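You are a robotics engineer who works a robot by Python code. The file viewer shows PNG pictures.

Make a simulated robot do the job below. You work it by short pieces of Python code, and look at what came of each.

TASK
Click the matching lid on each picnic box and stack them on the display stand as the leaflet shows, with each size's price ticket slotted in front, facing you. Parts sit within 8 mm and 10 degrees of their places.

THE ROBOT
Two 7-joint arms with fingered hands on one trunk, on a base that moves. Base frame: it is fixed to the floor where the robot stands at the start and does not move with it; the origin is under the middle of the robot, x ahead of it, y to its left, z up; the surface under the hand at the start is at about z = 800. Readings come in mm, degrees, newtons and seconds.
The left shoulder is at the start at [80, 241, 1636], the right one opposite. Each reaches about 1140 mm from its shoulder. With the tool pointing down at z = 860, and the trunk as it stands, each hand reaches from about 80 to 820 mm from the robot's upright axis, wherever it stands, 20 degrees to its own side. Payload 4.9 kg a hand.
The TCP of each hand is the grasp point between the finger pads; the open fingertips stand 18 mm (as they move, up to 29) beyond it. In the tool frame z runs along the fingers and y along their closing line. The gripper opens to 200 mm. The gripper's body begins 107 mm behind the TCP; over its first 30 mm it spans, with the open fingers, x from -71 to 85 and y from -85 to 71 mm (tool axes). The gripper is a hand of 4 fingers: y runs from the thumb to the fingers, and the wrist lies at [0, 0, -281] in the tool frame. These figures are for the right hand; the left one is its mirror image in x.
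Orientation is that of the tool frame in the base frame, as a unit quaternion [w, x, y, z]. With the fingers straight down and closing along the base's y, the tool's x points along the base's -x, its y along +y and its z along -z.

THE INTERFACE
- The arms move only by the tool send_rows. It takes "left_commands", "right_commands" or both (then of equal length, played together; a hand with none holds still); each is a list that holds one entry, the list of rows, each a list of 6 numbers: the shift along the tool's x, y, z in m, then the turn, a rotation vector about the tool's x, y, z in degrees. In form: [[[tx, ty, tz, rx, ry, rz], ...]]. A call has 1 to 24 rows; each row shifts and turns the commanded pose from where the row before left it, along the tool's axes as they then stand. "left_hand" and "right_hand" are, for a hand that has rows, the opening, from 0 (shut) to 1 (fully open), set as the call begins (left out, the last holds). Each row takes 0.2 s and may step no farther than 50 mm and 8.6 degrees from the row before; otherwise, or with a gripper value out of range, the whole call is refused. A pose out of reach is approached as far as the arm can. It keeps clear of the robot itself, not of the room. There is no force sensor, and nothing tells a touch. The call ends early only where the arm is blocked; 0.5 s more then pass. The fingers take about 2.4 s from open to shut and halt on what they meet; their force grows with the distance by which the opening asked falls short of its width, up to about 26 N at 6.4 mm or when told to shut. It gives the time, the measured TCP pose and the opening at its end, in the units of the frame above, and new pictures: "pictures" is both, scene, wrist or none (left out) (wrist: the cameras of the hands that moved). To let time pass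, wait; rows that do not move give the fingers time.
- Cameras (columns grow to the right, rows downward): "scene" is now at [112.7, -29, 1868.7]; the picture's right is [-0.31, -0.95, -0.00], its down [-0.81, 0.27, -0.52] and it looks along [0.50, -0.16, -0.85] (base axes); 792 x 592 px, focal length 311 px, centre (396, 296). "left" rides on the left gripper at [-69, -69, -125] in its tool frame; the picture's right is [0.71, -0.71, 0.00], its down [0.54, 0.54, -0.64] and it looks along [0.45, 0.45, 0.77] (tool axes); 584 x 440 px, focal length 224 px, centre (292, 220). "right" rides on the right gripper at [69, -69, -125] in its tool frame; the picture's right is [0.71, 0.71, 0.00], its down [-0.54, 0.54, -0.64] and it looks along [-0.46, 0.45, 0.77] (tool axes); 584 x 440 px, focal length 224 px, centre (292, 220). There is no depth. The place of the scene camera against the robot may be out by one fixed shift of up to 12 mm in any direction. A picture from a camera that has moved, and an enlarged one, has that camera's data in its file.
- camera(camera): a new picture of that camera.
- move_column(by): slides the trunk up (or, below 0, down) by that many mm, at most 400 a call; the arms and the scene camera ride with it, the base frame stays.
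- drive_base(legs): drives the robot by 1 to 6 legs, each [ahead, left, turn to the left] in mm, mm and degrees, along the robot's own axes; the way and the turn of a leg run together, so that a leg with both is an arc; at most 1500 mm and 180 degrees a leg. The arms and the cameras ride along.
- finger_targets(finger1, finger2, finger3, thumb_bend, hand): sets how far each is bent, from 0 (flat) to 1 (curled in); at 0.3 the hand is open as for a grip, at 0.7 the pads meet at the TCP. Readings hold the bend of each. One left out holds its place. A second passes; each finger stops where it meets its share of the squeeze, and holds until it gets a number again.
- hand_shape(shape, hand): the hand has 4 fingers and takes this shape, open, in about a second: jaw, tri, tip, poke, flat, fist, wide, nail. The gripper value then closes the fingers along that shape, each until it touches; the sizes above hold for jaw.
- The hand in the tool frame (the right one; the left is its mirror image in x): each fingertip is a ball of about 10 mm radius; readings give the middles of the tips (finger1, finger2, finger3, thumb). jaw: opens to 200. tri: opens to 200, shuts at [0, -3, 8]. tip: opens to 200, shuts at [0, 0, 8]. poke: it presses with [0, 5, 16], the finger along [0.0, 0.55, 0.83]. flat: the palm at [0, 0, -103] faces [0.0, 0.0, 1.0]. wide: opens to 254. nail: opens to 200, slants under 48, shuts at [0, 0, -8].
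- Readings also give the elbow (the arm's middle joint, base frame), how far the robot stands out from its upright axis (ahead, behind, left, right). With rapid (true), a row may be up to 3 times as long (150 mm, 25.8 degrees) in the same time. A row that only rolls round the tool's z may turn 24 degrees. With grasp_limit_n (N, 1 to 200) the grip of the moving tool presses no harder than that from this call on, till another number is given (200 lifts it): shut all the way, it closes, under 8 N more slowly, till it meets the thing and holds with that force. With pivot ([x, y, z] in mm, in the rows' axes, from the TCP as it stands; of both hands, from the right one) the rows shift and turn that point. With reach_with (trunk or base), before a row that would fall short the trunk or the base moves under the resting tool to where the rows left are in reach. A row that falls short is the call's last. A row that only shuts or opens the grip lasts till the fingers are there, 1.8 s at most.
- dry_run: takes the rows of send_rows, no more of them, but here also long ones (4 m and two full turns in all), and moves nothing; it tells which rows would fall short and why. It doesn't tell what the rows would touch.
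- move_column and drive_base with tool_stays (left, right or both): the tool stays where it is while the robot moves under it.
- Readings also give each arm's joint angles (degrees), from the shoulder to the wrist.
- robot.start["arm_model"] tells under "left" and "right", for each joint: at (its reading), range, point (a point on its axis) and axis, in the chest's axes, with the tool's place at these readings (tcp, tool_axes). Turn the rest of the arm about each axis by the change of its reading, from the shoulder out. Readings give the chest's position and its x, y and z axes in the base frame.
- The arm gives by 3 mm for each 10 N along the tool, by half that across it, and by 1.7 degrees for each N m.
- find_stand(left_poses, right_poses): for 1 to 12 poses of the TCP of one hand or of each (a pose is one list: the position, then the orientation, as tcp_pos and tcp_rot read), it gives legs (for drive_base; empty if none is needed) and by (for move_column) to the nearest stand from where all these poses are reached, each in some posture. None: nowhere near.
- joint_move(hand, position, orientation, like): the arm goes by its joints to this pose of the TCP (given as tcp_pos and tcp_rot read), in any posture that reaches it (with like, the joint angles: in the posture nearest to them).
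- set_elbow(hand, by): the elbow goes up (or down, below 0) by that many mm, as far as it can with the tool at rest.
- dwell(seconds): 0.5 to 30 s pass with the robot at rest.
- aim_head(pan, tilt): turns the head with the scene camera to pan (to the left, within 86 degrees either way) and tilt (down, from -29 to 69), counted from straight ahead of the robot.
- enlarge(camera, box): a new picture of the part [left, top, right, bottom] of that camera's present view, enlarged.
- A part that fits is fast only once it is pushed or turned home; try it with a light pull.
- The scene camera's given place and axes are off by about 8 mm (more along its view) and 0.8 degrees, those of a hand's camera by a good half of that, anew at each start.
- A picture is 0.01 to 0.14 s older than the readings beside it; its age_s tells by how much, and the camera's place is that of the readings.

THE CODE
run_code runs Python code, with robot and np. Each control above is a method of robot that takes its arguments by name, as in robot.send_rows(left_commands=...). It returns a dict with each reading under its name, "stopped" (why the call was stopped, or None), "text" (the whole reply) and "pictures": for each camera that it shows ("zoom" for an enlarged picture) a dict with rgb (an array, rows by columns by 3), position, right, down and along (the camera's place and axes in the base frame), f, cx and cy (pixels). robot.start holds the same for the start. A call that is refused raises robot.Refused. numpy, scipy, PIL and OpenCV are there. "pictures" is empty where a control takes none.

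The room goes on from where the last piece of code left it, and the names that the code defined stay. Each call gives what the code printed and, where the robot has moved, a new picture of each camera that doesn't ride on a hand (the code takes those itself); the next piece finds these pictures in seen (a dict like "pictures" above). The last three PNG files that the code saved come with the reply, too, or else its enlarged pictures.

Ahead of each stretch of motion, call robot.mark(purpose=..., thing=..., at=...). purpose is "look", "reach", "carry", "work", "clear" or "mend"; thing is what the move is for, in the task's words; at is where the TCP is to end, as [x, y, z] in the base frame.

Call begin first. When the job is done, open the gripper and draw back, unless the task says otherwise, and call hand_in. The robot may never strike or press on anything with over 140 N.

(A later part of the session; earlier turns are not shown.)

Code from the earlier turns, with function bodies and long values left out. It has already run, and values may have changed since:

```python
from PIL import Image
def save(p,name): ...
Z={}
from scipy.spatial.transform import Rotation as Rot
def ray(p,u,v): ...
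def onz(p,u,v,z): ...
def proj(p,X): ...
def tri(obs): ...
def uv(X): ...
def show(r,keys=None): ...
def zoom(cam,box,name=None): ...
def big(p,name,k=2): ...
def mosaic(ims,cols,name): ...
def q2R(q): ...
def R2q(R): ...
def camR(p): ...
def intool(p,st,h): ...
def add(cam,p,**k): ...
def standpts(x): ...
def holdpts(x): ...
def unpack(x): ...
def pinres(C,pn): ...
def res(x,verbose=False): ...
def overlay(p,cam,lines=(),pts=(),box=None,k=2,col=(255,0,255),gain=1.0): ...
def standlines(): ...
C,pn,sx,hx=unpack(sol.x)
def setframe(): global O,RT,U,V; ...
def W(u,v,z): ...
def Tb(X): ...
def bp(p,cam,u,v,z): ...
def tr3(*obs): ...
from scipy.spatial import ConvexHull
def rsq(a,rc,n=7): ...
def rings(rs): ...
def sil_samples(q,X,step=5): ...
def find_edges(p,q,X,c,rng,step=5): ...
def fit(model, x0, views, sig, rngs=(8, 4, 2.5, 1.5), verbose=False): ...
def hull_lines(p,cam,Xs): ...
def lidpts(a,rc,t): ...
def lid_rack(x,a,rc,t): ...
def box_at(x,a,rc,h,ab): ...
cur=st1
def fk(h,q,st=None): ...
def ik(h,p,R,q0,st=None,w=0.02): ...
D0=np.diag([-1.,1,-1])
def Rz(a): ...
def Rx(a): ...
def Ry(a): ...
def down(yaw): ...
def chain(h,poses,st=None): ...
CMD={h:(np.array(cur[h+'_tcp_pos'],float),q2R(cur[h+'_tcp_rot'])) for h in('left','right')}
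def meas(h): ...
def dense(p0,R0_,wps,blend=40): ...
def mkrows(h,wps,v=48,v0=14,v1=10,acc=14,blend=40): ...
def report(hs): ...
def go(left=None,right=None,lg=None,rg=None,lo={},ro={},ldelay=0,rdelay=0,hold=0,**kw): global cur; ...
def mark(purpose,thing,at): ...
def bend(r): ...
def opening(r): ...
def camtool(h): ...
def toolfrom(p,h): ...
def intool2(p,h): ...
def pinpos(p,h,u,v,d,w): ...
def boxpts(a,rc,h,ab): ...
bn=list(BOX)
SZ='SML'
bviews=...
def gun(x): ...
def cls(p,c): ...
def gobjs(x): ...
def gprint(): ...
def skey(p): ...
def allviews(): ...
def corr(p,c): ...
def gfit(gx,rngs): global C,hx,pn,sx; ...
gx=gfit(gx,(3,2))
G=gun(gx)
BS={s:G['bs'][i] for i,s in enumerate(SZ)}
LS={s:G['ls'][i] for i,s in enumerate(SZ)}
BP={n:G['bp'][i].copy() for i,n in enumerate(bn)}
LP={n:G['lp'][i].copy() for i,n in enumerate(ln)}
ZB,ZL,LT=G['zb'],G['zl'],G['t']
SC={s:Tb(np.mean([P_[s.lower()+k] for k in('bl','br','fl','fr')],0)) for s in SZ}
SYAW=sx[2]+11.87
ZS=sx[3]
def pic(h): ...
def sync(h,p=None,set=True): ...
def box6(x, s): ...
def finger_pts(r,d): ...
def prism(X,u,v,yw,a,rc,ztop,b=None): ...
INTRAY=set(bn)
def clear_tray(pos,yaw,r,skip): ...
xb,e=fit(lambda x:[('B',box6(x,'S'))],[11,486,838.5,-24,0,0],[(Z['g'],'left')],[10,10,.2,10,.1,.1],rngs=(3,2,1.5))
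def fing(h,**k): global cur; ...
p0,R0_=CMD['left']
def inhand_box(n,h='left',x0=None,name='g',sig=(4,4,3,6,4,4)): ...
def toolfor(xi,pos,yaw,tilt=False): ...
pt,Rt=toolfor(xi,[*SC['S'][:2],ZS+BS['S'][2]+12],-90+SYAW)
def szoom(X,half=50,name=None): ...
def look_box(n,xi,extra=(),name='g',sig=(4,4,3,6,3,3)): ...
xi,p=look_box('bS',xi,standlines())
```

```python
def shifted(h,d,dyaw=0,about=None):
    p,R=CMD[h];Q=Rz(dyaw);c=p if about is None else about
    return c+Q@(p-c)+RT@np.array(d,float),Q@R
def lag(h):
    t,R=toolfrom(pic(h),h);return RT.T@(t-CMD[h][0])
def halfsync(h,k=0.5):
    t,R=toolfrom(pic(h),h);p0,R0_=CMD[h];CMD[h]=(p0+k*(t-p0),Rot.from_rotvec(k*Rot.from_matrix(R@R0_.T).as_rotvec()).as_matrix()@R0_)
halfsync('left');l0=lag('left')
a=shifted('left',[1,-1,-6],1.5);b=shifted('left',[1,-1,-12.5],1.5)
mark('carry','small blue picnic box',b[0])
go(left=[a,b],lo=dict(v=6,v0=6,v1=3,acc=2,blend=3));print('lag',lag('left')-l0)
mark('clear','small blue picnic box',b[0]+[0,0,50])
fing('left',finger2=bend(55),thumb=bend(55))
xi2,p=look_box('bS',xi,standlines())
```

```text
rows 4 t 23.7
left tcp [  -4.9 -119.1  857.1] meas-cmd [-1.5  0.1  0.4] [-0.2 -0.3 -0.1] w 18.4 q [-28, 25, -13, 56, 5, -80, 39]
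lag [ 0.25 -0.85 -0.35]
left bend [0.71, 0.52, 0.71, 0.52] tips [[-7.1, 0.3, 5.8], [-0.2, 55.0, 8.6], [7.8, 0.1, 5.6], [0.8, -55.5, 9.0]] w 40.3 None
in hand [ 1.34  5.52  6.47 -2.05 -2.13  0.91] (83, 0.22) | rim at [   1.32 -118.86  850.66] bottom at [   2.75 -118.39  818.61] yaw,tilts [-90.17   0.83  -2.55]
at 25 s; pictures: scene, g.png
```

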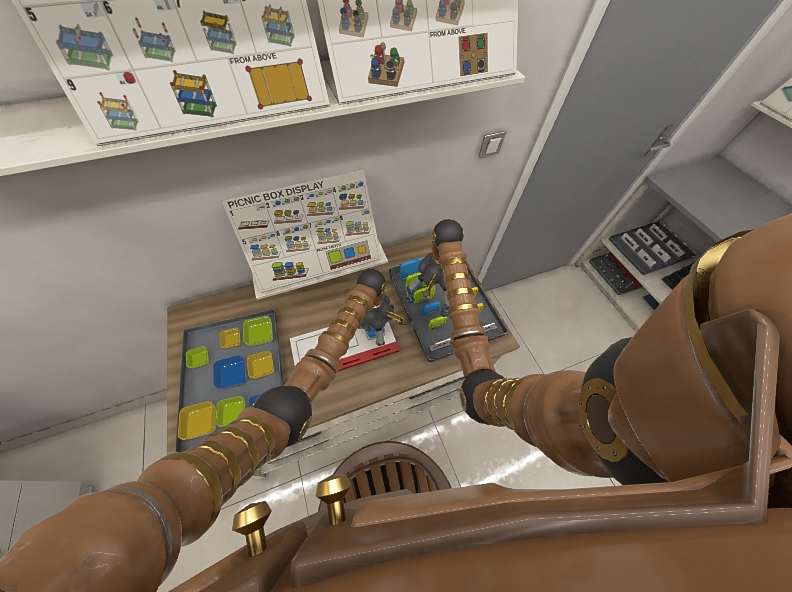

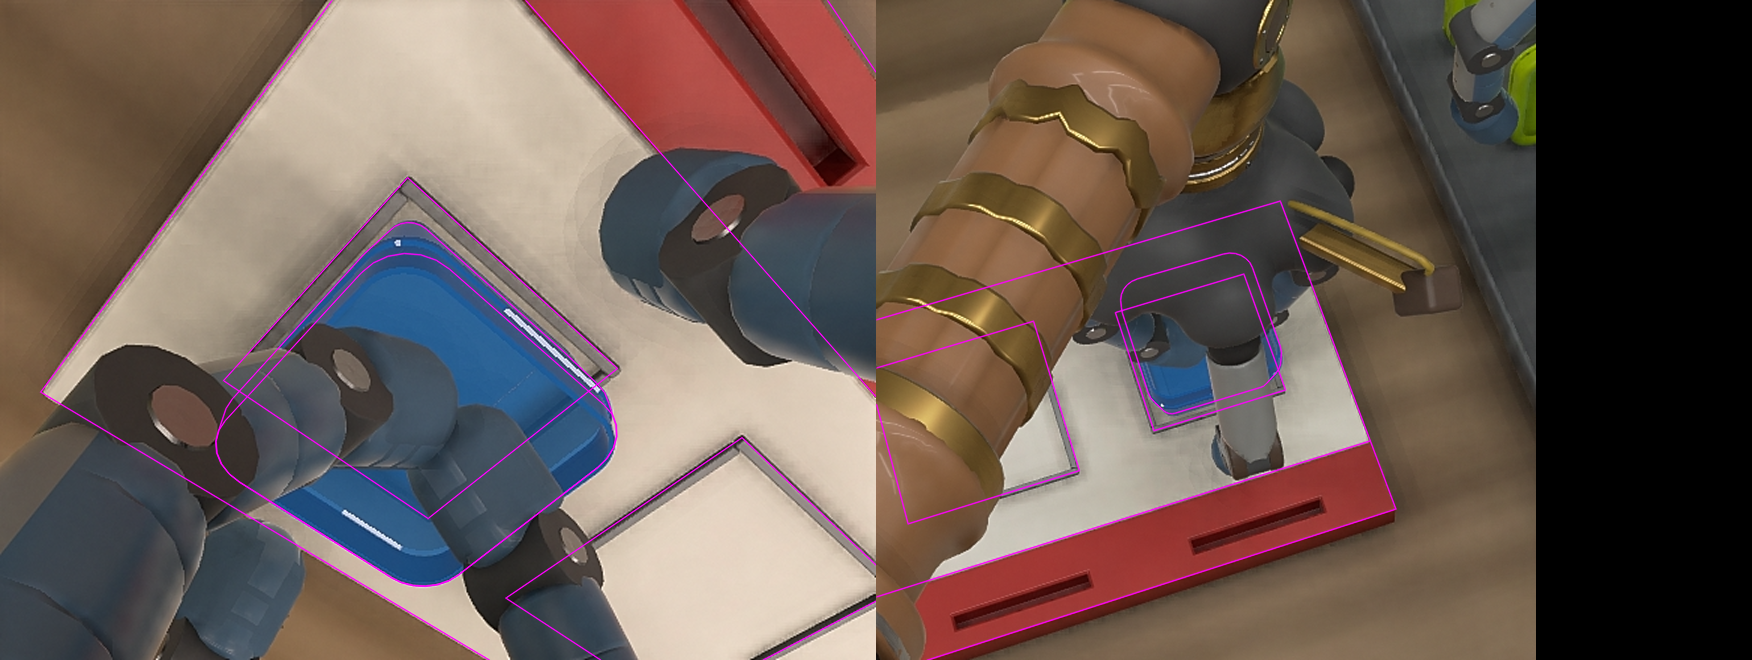

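```python
NAME=dict(b='blue',g='green',y='yellow',S='small',M='medium',L='large')
def nm(n,k): return f"{NAME[n[1]]} {NAME[n[0]]} {k}"
INTRAY.discard('bS')
def refit_box(n,views):
    x,e=fit(lambda x:[(n[0].upper(),box6(x,n[1]))],[*BP[n][:2],ZB+BS[n[1]][2],BP[n][2],0,0],views,[5,5,.2,5,.1,.1],rngs=(4,2,1.5))
    print(n,'was',BP[n],'now',x[[0,1,3]],e);return x,e
def reach_box(n,zsafe):
    u,v,yw=BP[n];zt=ZB+BS[n[1]][2]+2;p0,R0_=CMD['left'];R=down(-90+yw)
    mark('reach',nm(n,'picnic box'),W(u,v,zt))
    t0=Tb(p0);up=W(t0[0],t0[1],max(zsafe,t0[2]))
    go(left=[(up,R0_),(W(u,v-25,max(zt+70,min(zsafe,930))),R),(W(u,v,zt+32),R)],lo=dict(blend=45,v0=12,v1=8))
def grab_box(n):
    p=zoom('left',[150,70,434,284]);x,e=refit_box(n,[(p,'left')])
    assert e[0]>25 and np.abs(x[[0,1,3]]-BP[n]).max()<4,'check box'
    BP[n]=(BP[n]+x[[0,1,3]])/2;u,v,yw=BP[n];zt=ZB+BS[n[1]][2]+2;sync('left',p)
    f=np.array(cur['left_fingertips']);assert abs(f[0,0])<11 and abs(f[2,0])<11 and min(f[1,1],-f[3,1])>BS[n[1]][0]+13,f
    go(left=[(W(u,v,zt),down(-90+yw))],lo=dict(v=12,v0=10,v1=5,acc=4))
    l=lag('left');print('lag',l);assert l[2]<2.5,'blocked'
    rr=BS[n[1]][0]+2;fing('left',finger2=bend(rr),thumb=bend(rr));INTRAY.discard(n)
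    f=np.array(cur['left_fingertips']);return np.array([0,(f[1,1]+f[3,1])/2,2.5,0,0,0])
def carry_box(n,xi,tgt,zbase,zsafe):
    pt,Rt=toolfor(xi,[*tgt,zbase+BS[n[1]][2]+12],-90+SYAW);p0,R0_=CMD['left'];t0=Tb(p0);t1=Tb(pt)
    mark('carry',nm(n,'picnic box'),pt-[0,0,12])
    go(left=[(W(t0[0],t0[1],t0[2]+75),R0_),(W(t1[0]*.7+t0[0]*.3,min(t0[1]-10,max(240,t1[1]+70)),max(zsafe,t1[2]+25)),Rt),(W(t1[0],t1[1]+8,max(zsafe,t1[2]+25)),Rt),(pt,Rt)],lo=dict(blend=40,v0=8,v1=6))
    show(cur,['left_fingertips'])
reach_box('gM',910)
Z['sS']=szoom(W(0,-117,840),50)
xi=grab_box('gM')
carry_box('gM',xi,SC['M'][:2],ZS,910)
xi,p=look_box('gM',xi,standlines());sync('left',p,set=False);print(SC['M'])
```

```text
rows 16 t 28.9
left tcp [-126.2  393.   873.5] meas-cmd [ 0.4  1.2 -2.8] [ 0.  -0.3 -0.4] w 40.3 q [4, -8, 14, 99, 2, -91, -22]
gM was [-126.65  391.84   -5.46] now [-127.94  390.48   -5.86] (72, 0.18)
left true [-127.1  391.4  874.2] true-cmd [-0.5 -0.5 -2.1] [-0.07 -0.37 -0.37]
rows 4 t 30.0
left tcp [-127.5  390.   845.7] meas-cmd [-0.3 -1.2  1.4] [-0.   0.2  0.1] w 40.3 q [4, -7, 14, 95, 2, -88, -22]
lag [ 0.88 -0.32  1.24]
left bend [0.71, 0.53, 0.71, 0.57] tips [[-7.1, 0.3, 5.8], [0.7, 50.6, 10.4], [7.8, 0.1, 5.6], [0.1, -40.8, 8.2]] w 26.6 None
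rows 15 t 34.7
left tcp [ -1.4  -7.6 871.2] meas-cmd [ 0.8 -0.1  0.5] [0.1 0.2 0.2] w 26.2 q [-20, 16, -9, 72, 2, -87, 30]
left_fingertips : [[-7.1, 0.3, 5.8], [1.3, 50.9, 9.7], [7.8, 0.1, 5.6], [0.1, -40.1, 7.6]]
in hand [ 1.39  5.31  3.02  0.09  1.49 -1.72] (85, 0.17) | rim at [  6.58  -6.08 869.81] bottom at [  5.49  -7.04 833.9 ] yaw,tilts [-89.94  -1.52   1.73]
left true [  1.3  -7.5 872.9] true-cmd [ 3.5 -0.   2.1] [0.2  0.24 0.25]
[  2.73  -7.5  822.29]
at 35 s; pictures: scene, g.png
```

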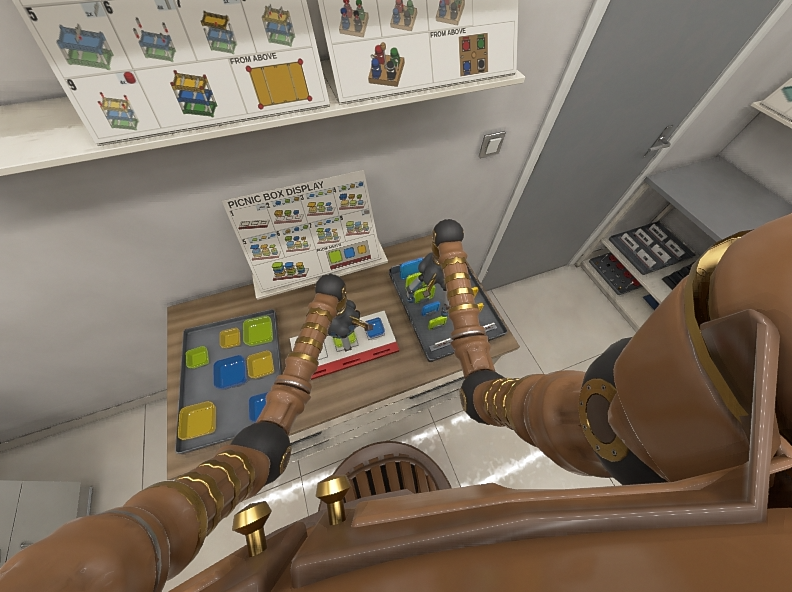

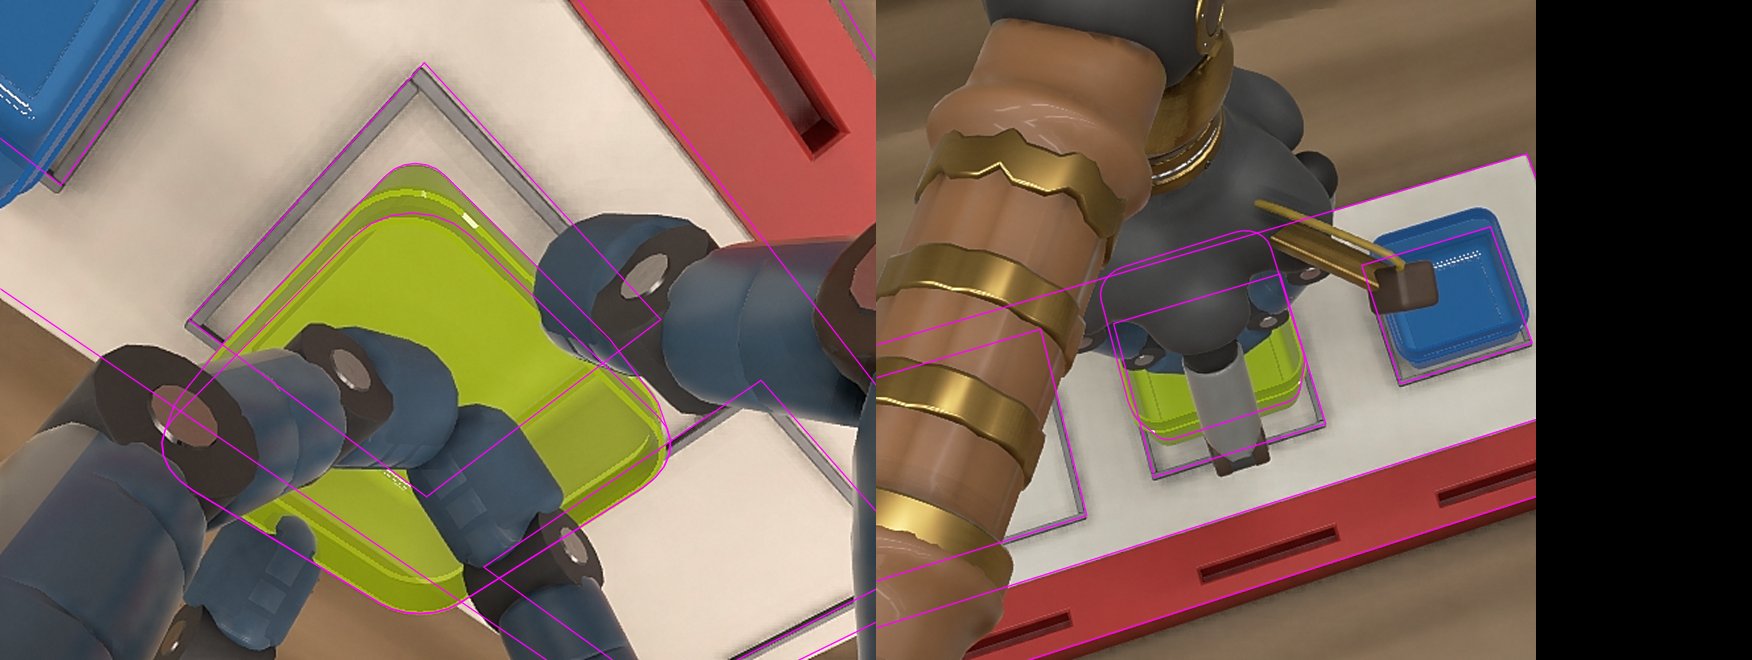

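```python
def boxworld(n,xi,p):
    t,R=toolfrom(p,'left');Ro=R@Rx(xi[4])@Ry(xi[5])@Rz(xi[3]);rim=Tb(t+R@xi[:3]);bot=Tb(t+R@xi[:3]+Ro@[0,0,BS[n[1]][2]])
    return rim,bot,Rot.from_matrix(RT.T@Ro@D0).as_euler('zxy',degrees=True)[0]
def set_box(n,xi,p,tgt,zbase,ropen,yawt=None,extra=1.0):
    rim,bot,yw=boxworld(n,xi,p);c=(rim+bot)/2;d=np.array(tgt)-c[:2];dz=zbase-bot[2]-extra;dy=(-90+(SYAW if yawt is None else yawt))-yw
    print('corr',d,dz,dy);assert np.abs(d).max()<8 and -22<dz<-4 and abs(dy)<8
    halfsync('left');l0=lag('left');ab=W(*c)
    a=shifted('left',[*d,dz*0.45],dy,ab);b=shifted('left',[*d,dz],dy,ab)
    mark('carry',nm(n,'picnic box'),b[0])
    go(left=[a,b],lo=dict(v=6,v0=6,v1=3,acc=2,blend=3));l=lag('left')-l0;print('lag',l);assert l[2]<3
    mark('clear',nm(n,'picnic box'),b[0]+[0,0,50])
    fing('left',finger2=bend(ropen),thumb=bend(ropen))
def grab_box(n):
    p=zoom('left',[150,70,434,284]);x,e=refit_box(n,[(p,'left')])
    assert e[0]>25 and np.abs(x[[0,1,3]]-BP[n]).max()<4,'check box'
    BP[n]=(BP[n]+x[[0,1,3]])/2;u,v,yw=BP[n];zt=ZB+BS[n[1]][2]+1.5;halfsync('left',.7)
    f=np.array(cur['left_fingertips']);assert abs(f[0,0])<11 and abs(f[2,0])<11 and min(f[1,1],-f[3,1])>BS[n[1]][0]+13,f
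    go(left=[(W(u,v,zt),down(-90+yw))],lo=dict(v=12,v0=10,v1=5,acc=4))
    l=lag('left');print('lag',l);assert l[2]<3,'blocked'
    a=BS[n[1]][0];fing('left',finger2=bend(a-2),thumb=bend(a+6));INTRAY.discard(n)
    f=np.array(cur['left_fingertips']);return np.array([0,(f[1,1]+f[3,1])/2,2.5,0,0,0])
set_box('gM',xi,p,SC['M'][:2],ZS,63)
xi2,p=look_box('gM',xi,standlines(),name='g0')
reach_box('yL',915)
xi=grab_box('yL')
carry_box('yL',xi,SC['L'][:2],ZS,915)
xi,p=look_box('yL',xi,standlines());sync('left',p,set=False);print(SC['L'])
```

```text
corr [-3.31 -0.94] -14.613515720537634 -0.17136912987280084
rows 4 t 36.0
left tcp [ -4.4  -8.4 857.3] meas-cmd [-0.6  0.   0.1] [-0.  -0.   0.3] w 24.2 q [-21, 16, -9, 70, 2, -85, 31]
lag [-1.34 -0.66  0.23]
left bend [0.71, 0.48, 0.71, 0.48] tips [[-7.1, 0.3, 5.8], [-0.7, 65.4, 9.5], [7.8, 0.1, 5.6], [-0.3, -64.7, 7.8]] w 50.3 None
in hand [-0.41  5.71  0.71  0.35 -1.66 -1.28] (114, 0.24) | rim at [  2.58  -8.05 856.27] bottom at [  3.53  -8.81 820.35] yaw,tilts [-90.22  -1.21  -1.52]
rows 16 t 41.7
left tcp [-120.8  490.2  879.3] meas-cmd [ 0.7  0.6 -1.3] [-0.3  0.1  0.2] w 49.8 q [11, -2, 21, 94, 1, -92, -33]
yL was [-121.49  489.57   -3.65] now [-121.2   489.4    -3.71] (86, 0.04)
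rows 4 t 42.8
left tcp [-122.2  489.   847.9] meas-cmd [-0.8 -0.5 -0.2] [ 0.2 -0.2 -0.1] w 49.8 q [11, -2, 21, 89, 0, -88, -34]
lag [-0.09 -0.48 -1.04]
left bend [0.71, 0.54, 0.71, 0.51] tips [[-7.1, 0.3, 5.8], [1.7, 49.8, 9.0], [7.8, 0.1, 5.6], [0.0, -55.9, 8.0]] w 41.9 None
rows 14 t 48.0
left tcp [  4.  114.3 874.6] meas-cmd [-2.1  0.8 -0.3] [0.4 0.3 0.1] w 41.2 q [-12, 10, -3, 80, 0, -90, 17]
left_fingertips : [[-7.1, 0.3, 5.8], [-1.6, 50.8, 8.7], [7.8, 0.1, 5.6], [0.0, -55.9, 8.0]]
in hand [-0.25 -2.42  0.57  0.04 -0.06  0.86] (135, 0.11) | rim at [  1.68 113.5  873.63] bottom at [  1.69 114.32 833.49] yaw,tilts [-90.17   1.17  -0.01]
left true [  4.1 113.7 874.2] true-cmd [-1.9  0.3 -0.7] [ 0.31  0.06 -0.01]
[  2.98 113.49 822.29]
at 48 s; pictures: scene, g0.png, g.png
```

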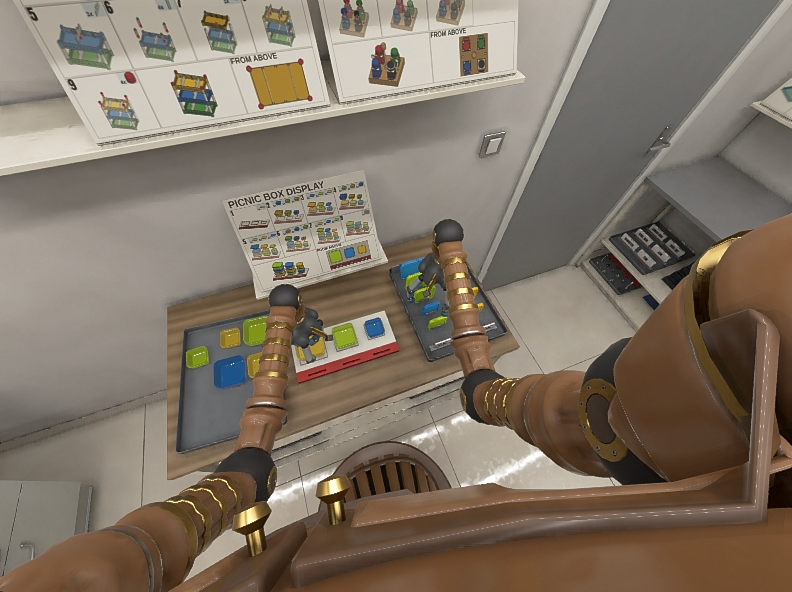

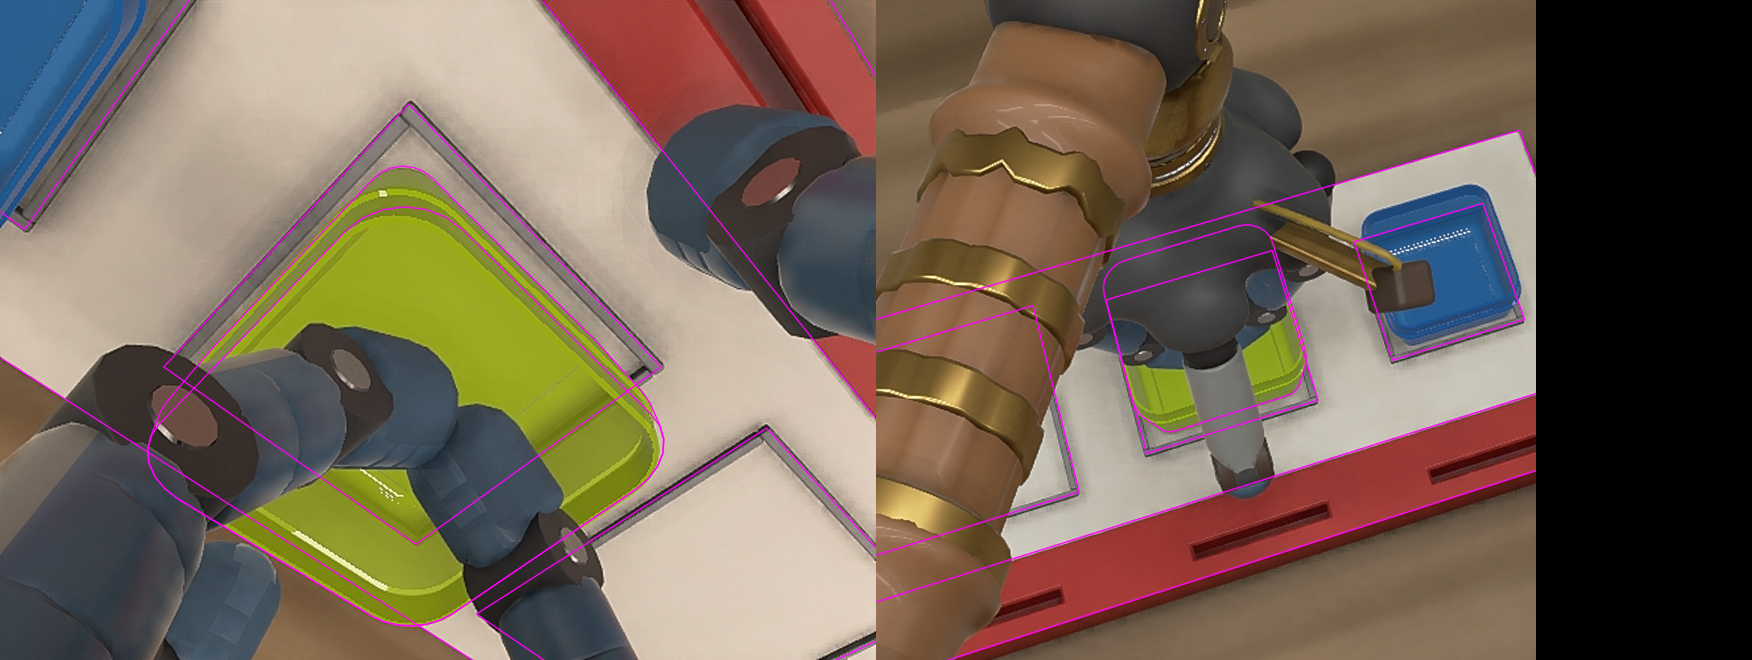

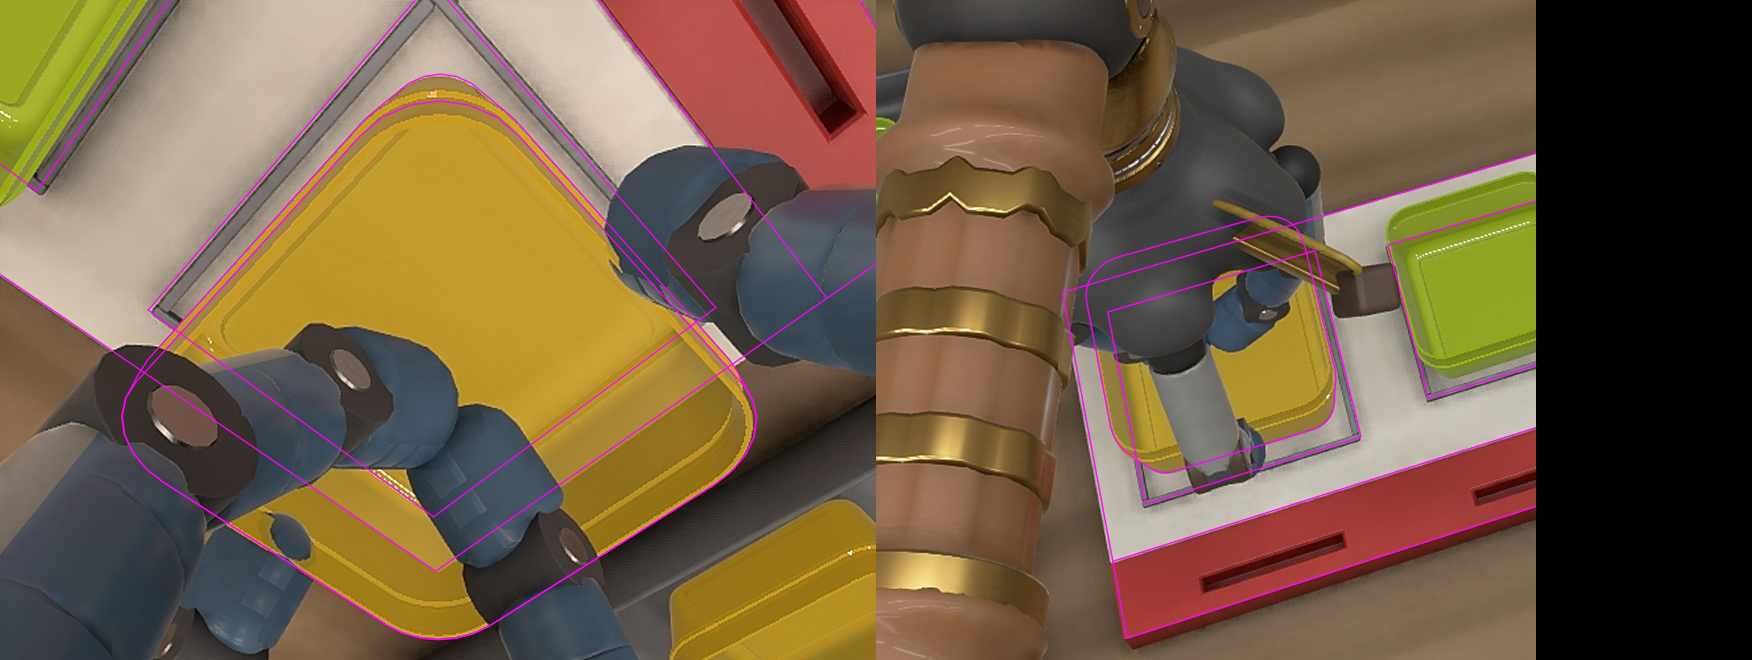

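```python
mark('reach','small blue lid',W(*LP['bS'][:2],867))
fing('right',finger2=bend(21),thumb=bend(21))
xi,p=look_box('yL',xi,standlines())
set_box('yL',xi,p,SC['L'][:2],ZS,65)
xi2,p=look_box('yL',xi,standlines(),name='g0')
show(cur,['right_fingertips','right_bend'])
def hframe(tilt,az):
    Q=RT@Rz(az)@Rx(-tilt);return Q   # columns: l (ahead), -e, n
def hposes(Hc,tilt,az,a,d=18):
    Q=hframe(tilt,az);n=Q[:,2];e=-Q[:,1];c=W(*Hc)
    Rr=np.c_[np.cross(n,e),-n,-e];return (c+n*8,Q@Rz(-135)@D0),(c+e*(a-d+8),Rr)
for Hc,tilt,az in(([0,-170,1000],45,0),([20,-170,1000],45,-15),([20,-170,1000],35,-15),([40,-170,1000],45,-25)):
    l_,r_=hposes(Hc,tilt,az,42);print(Hc,tilt,az)
    chain('left',[('H',*l_),('L',W(3,113,900),down(-135))]);chain('right',[('up',W(8,-343,980),down(-90)),('H',*r_),('yLup',W(135,-490,1000),down(-90))])
```

```text
right bend [0.41, 0.61, 0.41, 0.65] tips [[80.8, -0.6, 9.4], [0.2, 28.6, 11.7], [-80.4, 0.5, 9.2], [0.4, -22.4, 8.1]] w 69.2 None
in hand [-0.22 -2.4   0.46  0.02 -0.09  0.78] (135, 0.1) | rim at [  1.77 113.56 873.64] bottom at [  1.78 114.33 833.5 ] yaw,tilts [-90.15   1.09  -0.02]
corr [ 1.2  -0.45] -14.210727632049384 0.04032530868224171
rows 4 t 51.0
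left tcp [  6.3 113.4 860.9] meas-cmd [-0.   0.2  0.6] [0.1 0.2 0. ] w 41.2 q [-12, 10, -3, 77, 0, -88, 17]
lag [ 0.78 -0.24  1.46]
left bend [0.71, 0.48, 0.71, 0.48] tips [[-7.1, 0.3, 5.8], [-1.1, 65.2, 8.2], [7.8, 0.1, 5.6], [-0.4, -65.1, 8.1]] w 50.8 None
in hand [ 0.2  -2.99  2.41 -0.21  0.19  3.39] (131, 0.13) | rim at [  3.66 112.67 858.65] bottom at [  3.43 115.23 818.59] yaw,tilts [-89.96   3.67   0.33]
right_bend : [0.41, 0.65, 0.41, 0.65]
right_fingertips : [[80.8, -0.6, 9.4], [-0.3, 21.3, 7.0], [-80.4, 0.5, 9.2], [0.4, -22.4, 8.1]]
[0, -170, 1000] 45 0
left H [-18.  13.  -7.  82.  42. -76. -23.] 0.0 0.0 elbow [-373.  216. 1210.]
left L [ -9.  10.  -8.  83.   1. -93. -27.] 0.0 0.0 elbow [-391.  241. 1203.]
right up [  18.   12.   -8.   92.    2. -103.  -12.] 0.0 0.0 elbow [-394. -254. 1208.]
right H [   8.   12.   11.   86.   43. -110.   80.] 0.0 0.0 elbow [-388. -245. 1208.]
right yLup [ 31.  37. -20.  58.  12. -93. -16.] 0.0 0.0 elbow [-260. -365. 1302.]
[20, -170, 1000] 45 -15
left H [-17.  23.  -5.  68.  47. -84. -38.] 0.0 0.0 elbow [-305.  194. 1241.]
left L [ -8.  10.  -8.  83.   1. -93. -27.] 0.0 0.0 elbow [-391.  241. 1203.]
right up [  18.   12.   -8.   92.    2. -103.  -12.] 0.0 0.0 elbow [-394. -254. 1208.]
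right H [   5.    7.   14.   92.   44. -101.   92.] 0.0 0.0 elbow [-424. -236. 1199.]
right yLup [ 30.  37. -18.  58.  11. -93. -17.] 0.0 0.0 elbow [-259. -361. 1302.]
[20, -170, 1000] 35 -15
left H [-19.  24.  -8.  71.  37. -86. -31.] 0.0 0.0 elbow [-303.  185. 1243.]
left L [ -8.  10.  -9.  83.   1. -93. -27.] 0.0 0.0 elbow [-391.  242. 1203.]
right up [  18.   12.   -8.   92.    2. -103.  -12.] 0.0 0.0 elbow [-394. -254. 1208.]
right H [   5.    8.   18.   85.   53. -100.   86.] 0.0 0.0 elbow [-421. -240. 1200.]
right yLup [ 31.  37. -18.  58.  11. -93. -17.] 0.0 0.0 elbow [-259. -363. 1302.]
[40, -170, 1000] 45 -25
left H [-18.  32.  -5.  54.  47. -88. -50.] 0.0 0.0 elbow [-250.  174. 1278.]
left L [ -8.  10.  -8.  83.   1. -93. -27.] 0.0 0.0 elbow [-391.  241. 1203.]
right up [  18.   12.   -8.   92.    2. -103.  -12.] 0.0 0.0 elbow [-394. -254. 1208.]
right H [  5.   5.  13.  95.  44. -93. 100.] 0.0 0.0 elbow [-444. -232. 1195.]
right yLup [ 31.  37. -19.  58.  11. -93. -17.] 0.0 0.0 elbow [-260. -364. 1302.]
at 52 s; pictures: scene, g.png, g0.png
```

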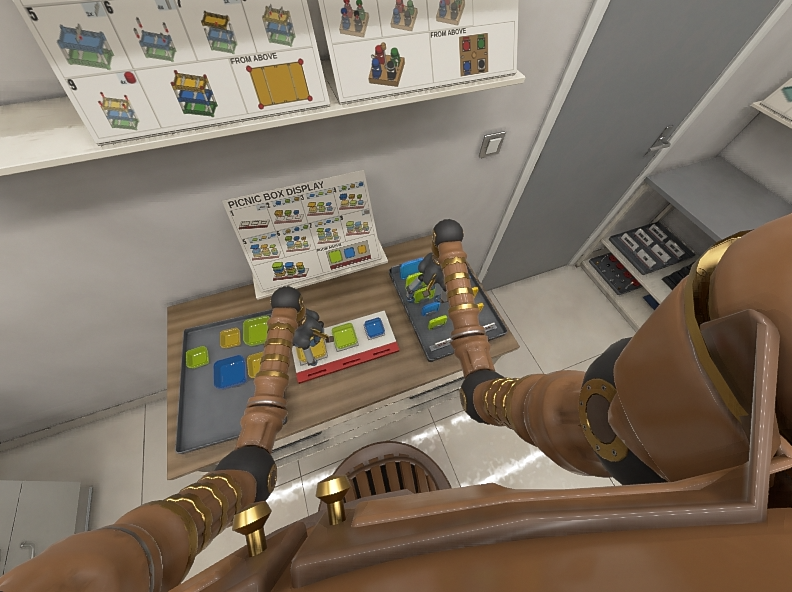

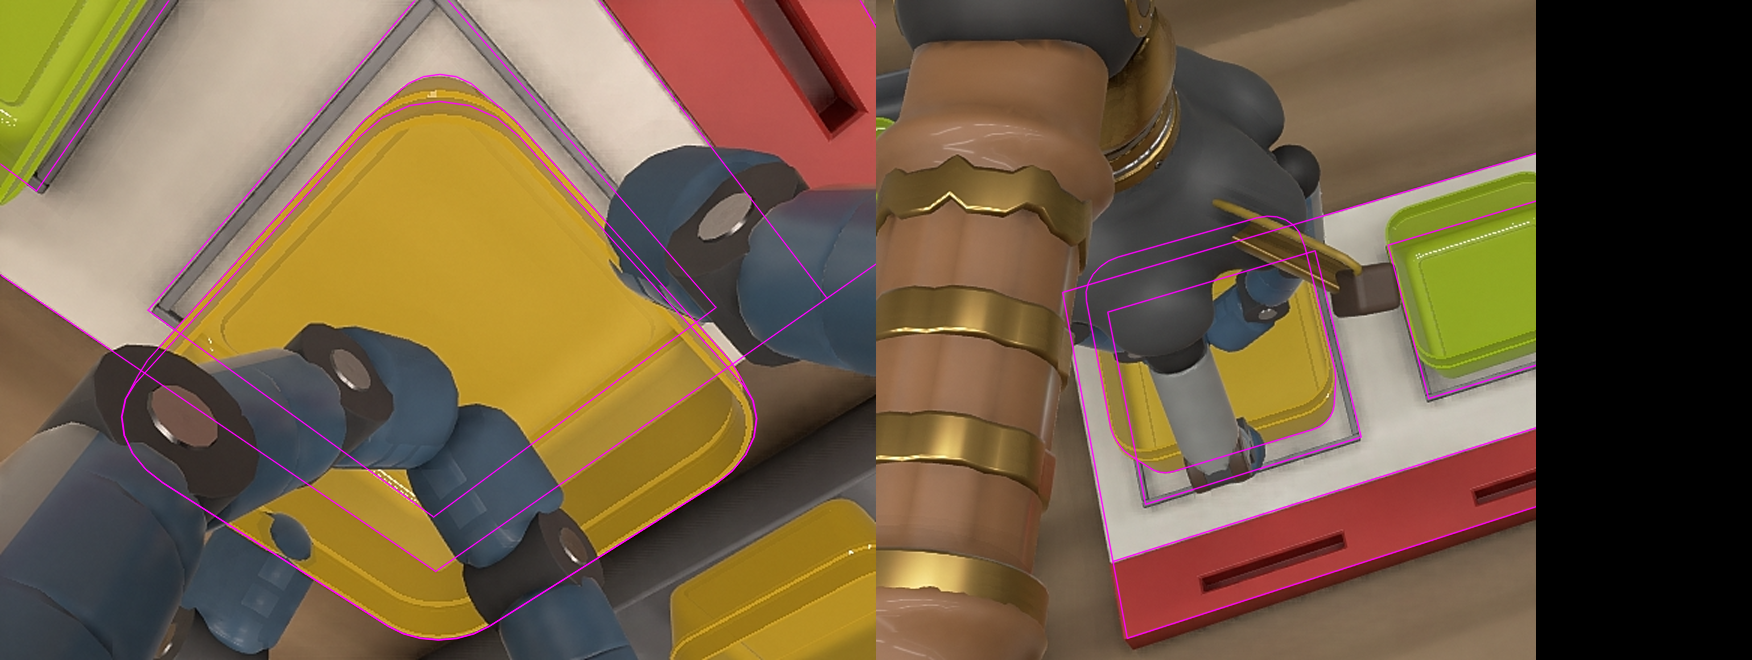

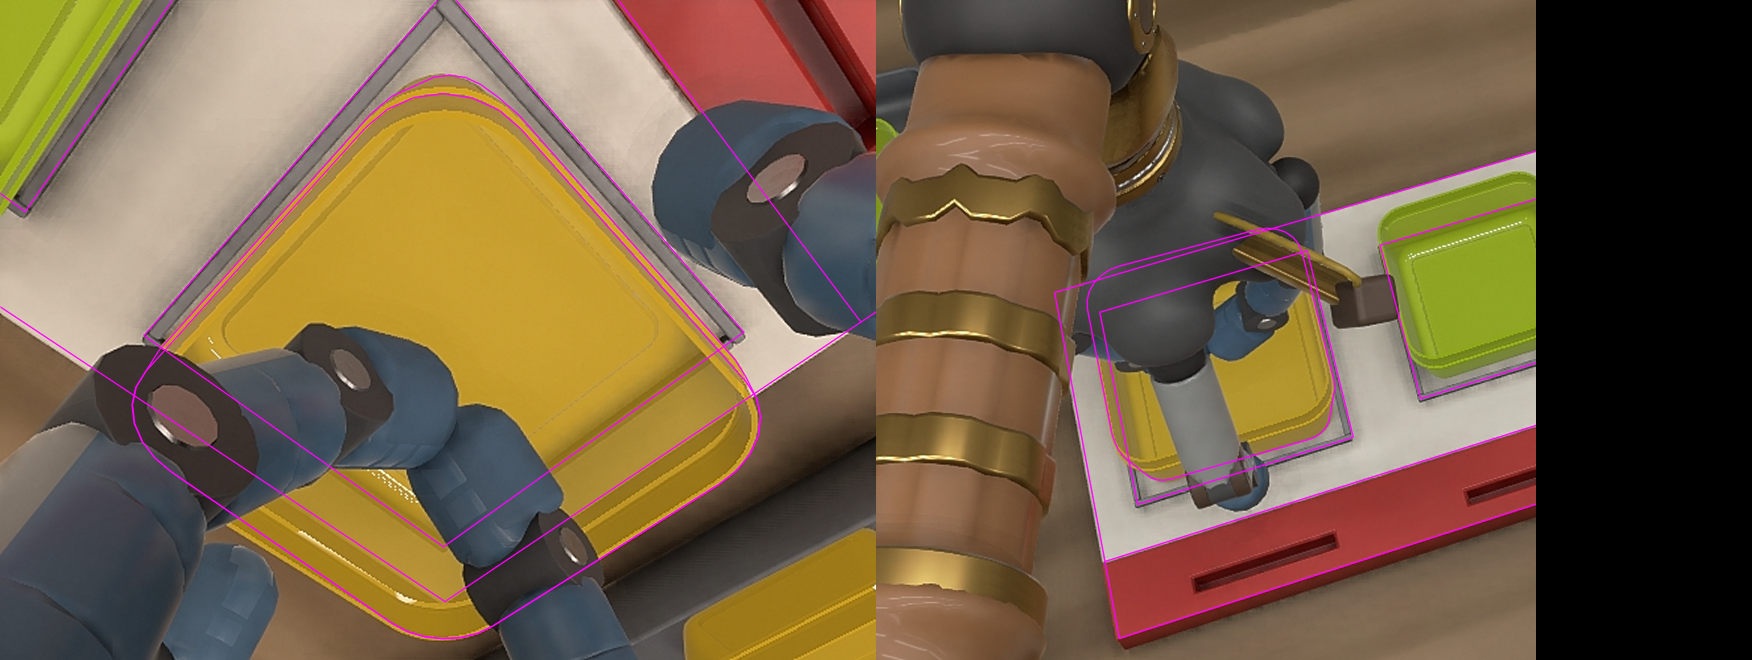

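```python
def lid_pinch_pose(n,dz=0,d=18):
    u,v,yw=LP[n];return W(u,v,ZL+2*LS[n[1]][0]-d+8+dz),down(-90+yw)
halfsync('right',.7)
mark('reach','small blue lid',lid_pinch_pose('bS')[0])
go(left=[shifted('left',[0,0,50])],right=[lid_pinch_pose('bS',35),lid_pinch_pose('bS')],lo=dict(v=20,v0=8),ro=dict(v=25,v1=5,acc=5,blend=15))
print(lag('right'));show(cur,['right_fingertips'])
pr=zoom('right',[150,70,434,284]);Image.fromarray(overlay(pr,'right',hull_lines(pr,'right',[o[1] for o in gobjs(gx)[9:14]]),k=1.5,gain=1.3)).save('r.png')
pl=zoom('left',[100,30,430,278]);pl2=zoom('left',[0,0,260,196]);ps=zoom('scene',[280,295,412,394])
STK={}
for n in('bS','gM','yL'):
    s=n[1];x,e=fit(lambda x:[(n[0].upper(),box6(x,s))],[*SC[s][:2],ZS+BS[s][2],0,0,0],[(pl,'left'),(pl2,'left'),(ps,'scene'),(Z['sS'],'scene')][:4 if s=='S' else 3],[3,3,3,3,3,3],rngs=(3,2,1));print(n,x,e);STK[s]=x
mosaic([overlay(p_,c,hull_lines(p_,c,[box6(STK[s],s) for s in (SZ if c=='scene' else 'ML')]),k=k) for p_,c,k in((pl,'left',1.35),(ps,'scene',1))],2,'g')
```

```text
rows 7 t 53.9
left tcp [  4.5 112.2 908.9] meas-cmd [-1.8 -1.  -1.4] [0.2 0.2 0. ] w 50.1 q [-12, 10, -3, 85, 0, -95, 17]
right tcp [   7.  -342.5  867.3] meas-cmd [-0.8  0.3  0.9] [-0.1 -0.1  0.3] w 69.2 q [18, 11, -8, 77, 2, -88, -14]
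[ 1.26  0.65 -0.82]
right_fingertips : [[80.8, -0.6, 9.4], [-0.3, 21.3, 7.0], [-80.4, 0.5, 9.2], [0.4, -22.4, 8.1]]
bS [   2.32 -118.91  847.2    -0.28   -0.78   -0.24] (160, 0.1)
gM [  2.87  -8.18 858.36   0.6   -0.34   1.41] (216, 0.33)
yL [  2.46 113.2  859.25  -0.36  -0.19  -0.51] (131, 0.13)
at 54 s; pictures: scene, r.png, g.png
```

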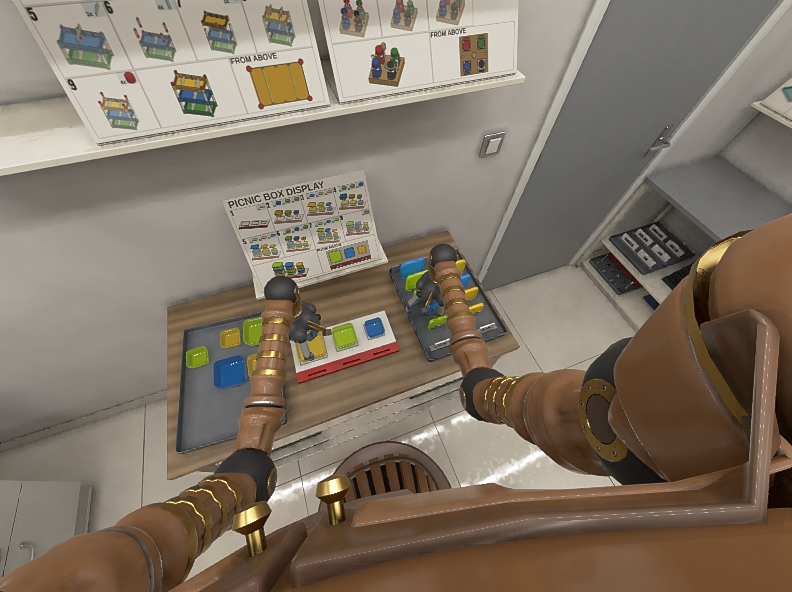

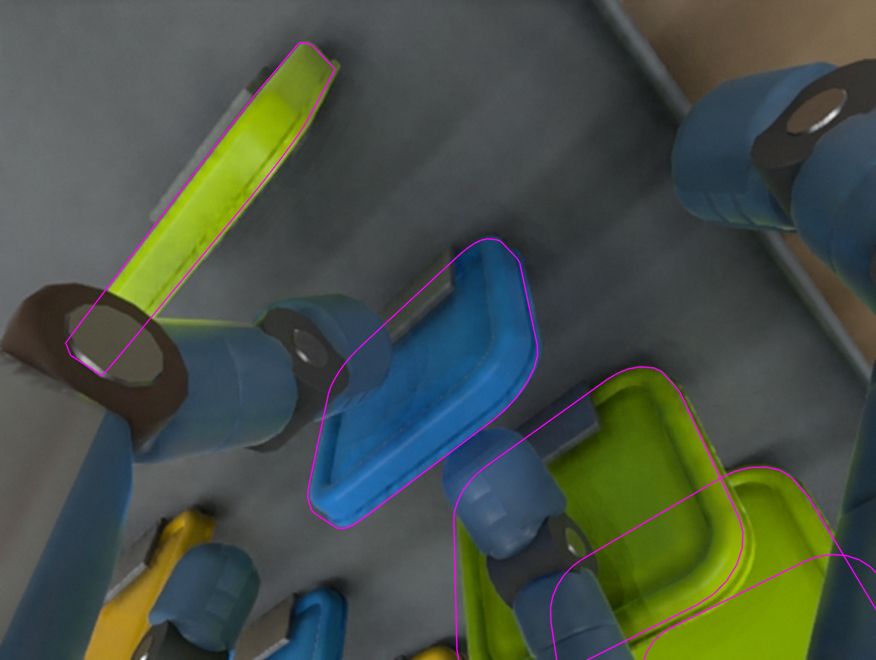

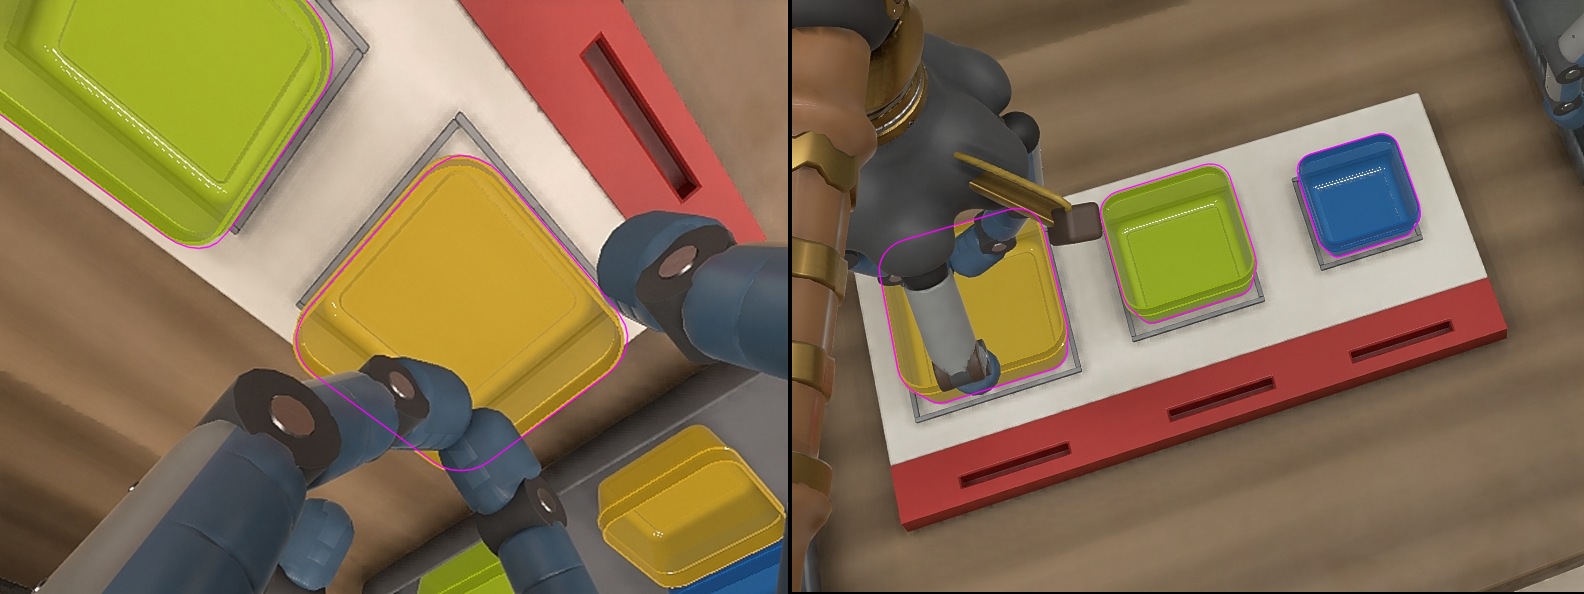

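```python
# box shapes again, with the tray floor at the height found under the lids
ZB=808.3
for s,hh in zip(SZ,(30.2,34.1,38.2)):
    n={'S':'gS','M':'yM','L':'yL'}[s]
    ns=[k for k in bn if k[1]==s]
    m=lambda x:[(k[0].upper(),box_at([*G['bp'][bn.index(k)][:2],ZB+hh,G['bp'][bn.index(k)][2]],x[0],x[1],hh,x[2])) for k in ns]
    x,e=fit(m,BS[s][[0,1,3]],bviews,[2,2,2],rngs=(2,1.5));BS[s]=np.array([x[0],x[1],hh,x[2]]);print(s,BS[s],e)
for n in('gM','yL'):
    s=n[1];x,e=fit(lambda x:[(n[0].upper(),box6(x,s))],[*SC[s][:2],ZS+BS[s][2],0,0,0],[(pl,'left'),(pl2,'left'),(ps,'scene')],[3,3,.5,3,.3,.3],rngs=(3,2,1));print(n,x,e);STK[s]=x
x,e=fit(lambda x:[('B',box6(x,'S'))],[*SC['S'][:2],ZS+BS['S'][2],0,0,0],[(ps,'scene'),(Z['sS'],'scene')],[3,3,.3,3,.1,.1],rngs=(3,2,1));print(x,e);STK['S']=x
fing('right',finger2=.74,thumb=.70)
HC=np.array([15,-170,1000.]);HT,HA=42,-15
def rcorner(s): a,rc=LS[s];return (a-rc)*2**.5+rc
def to_handover(n,left_pre=()):
    a=LS[n[1]][0];(pl_,Rl),(pr_,Rr)=hposes(HC,HT,HA,a);nn=hframe(HT,HA)[:,2]
    p0,R0_=CMD['right'];up=p0.copy();up[2]=915+2*a-10
    mark('carry',nm(n,'lid'),pr_)
    go(right=[(p0+[0,0,30],R0_),(up,R0_),(pr_,Rr)],left=[*left_pre,(pl_+nn*45,Rl)],lg=opening(rcorner(n[1])+16),ro=dict(v0=8,acc=12,blend=30,v1=8),lo=dict(v=30,v1=6,acc=8,blend=30),ldelay=2)
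    show(cur,['fingertips'])
to_handover('bS',[(W(5,60,985),down(-105))])
pl=zoom('left',[150,70,434,284]);pr=zoom('right',[150,70,434,284]);ps=szoom(W(*HC),50)
def lid_at(x,s,Q,c): return lidpts(*LS[s],LT)@(Q@Rx(x[4])@Ry(x[5])@Rz(x[3])).T+c+Q@x[:3]
Q=hframe(HT,HA)
x,e=fit(lambda x:[('b',lid_at(x,'S',Q,W(*HC)))],np.zeros(6),[(pl,'left'),(pr,'right'),(ps,'scene')],[5,5,5,5,5,5]);print(x,e)
X=lid_at(x,'S',Q,W(*HC))
mosaic([overlay(p_,c,hull_lines(p_,c,[X]),k=k,gain=1.2) for p_,c,k in((pl,'left',1.35),(pr,'right',1.35),(ps,'scene',1))],2,'g')
```

```text
S [31.8  11.14 30.2  27.29] (1358, 0.22)
M [39.38 13.02 34.1  35.09] (1249, 0.19)
L [47.5  16.97 38.2  43.16] (1546, 0.19)
gM [  2.79  -8.32 857.68   0.49  -0.15   0.07] (216, 0.33)
yL [  2.59 111.58 859.6   -0.08   2.31  -0.04] (164, 0.19)
[   3.39 -119.2   845.28   -0.09   -0.01   -0.01] (160, 0.1)
right bend [0.41, 0.72, 0.41, 0.69] tips [[80.8, -0.6, 9.4], [1.1, 5.9, 4.1], [-80.4, 0.5, 9.2], [-0.3, -12.0, 7.9]] w 67.4 None
rows 20 t 59.6
left tcp [  21.2 -137.3 1039.8] meas-cmd [-3.  -1.6  0.4] [-0.1  0.1 -0.3] w 96.5 q [-17, 21, -3, 77, 43, -92, -35]
right tcp [   9.9 -187.1 1016.4] meas-cmd [-0.5  0.3  0.2] [ 0.3 -0.1  0.3] w 67.3 q [3, 6, 17, 91, 47, -100, 91]
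left_fingertips : [[-58.8, -0.8, 8.3], [0.2, 57.6, 8.1], [58.7, -0.5, 7.9], [0.3, -58.1, 8.0]]
right_fingertips : [[80.8, -0.6, 9.4], [0.2, 7.2, 5.6], [-80.4, 0.5, 9.2], [0.3, -10.9, 8.8]]
[  1.96   1.84  -4.93  -0.51 -13.7   -4.  ] (121, 0.21)
at 60 s; pictures: scene, g.png
```

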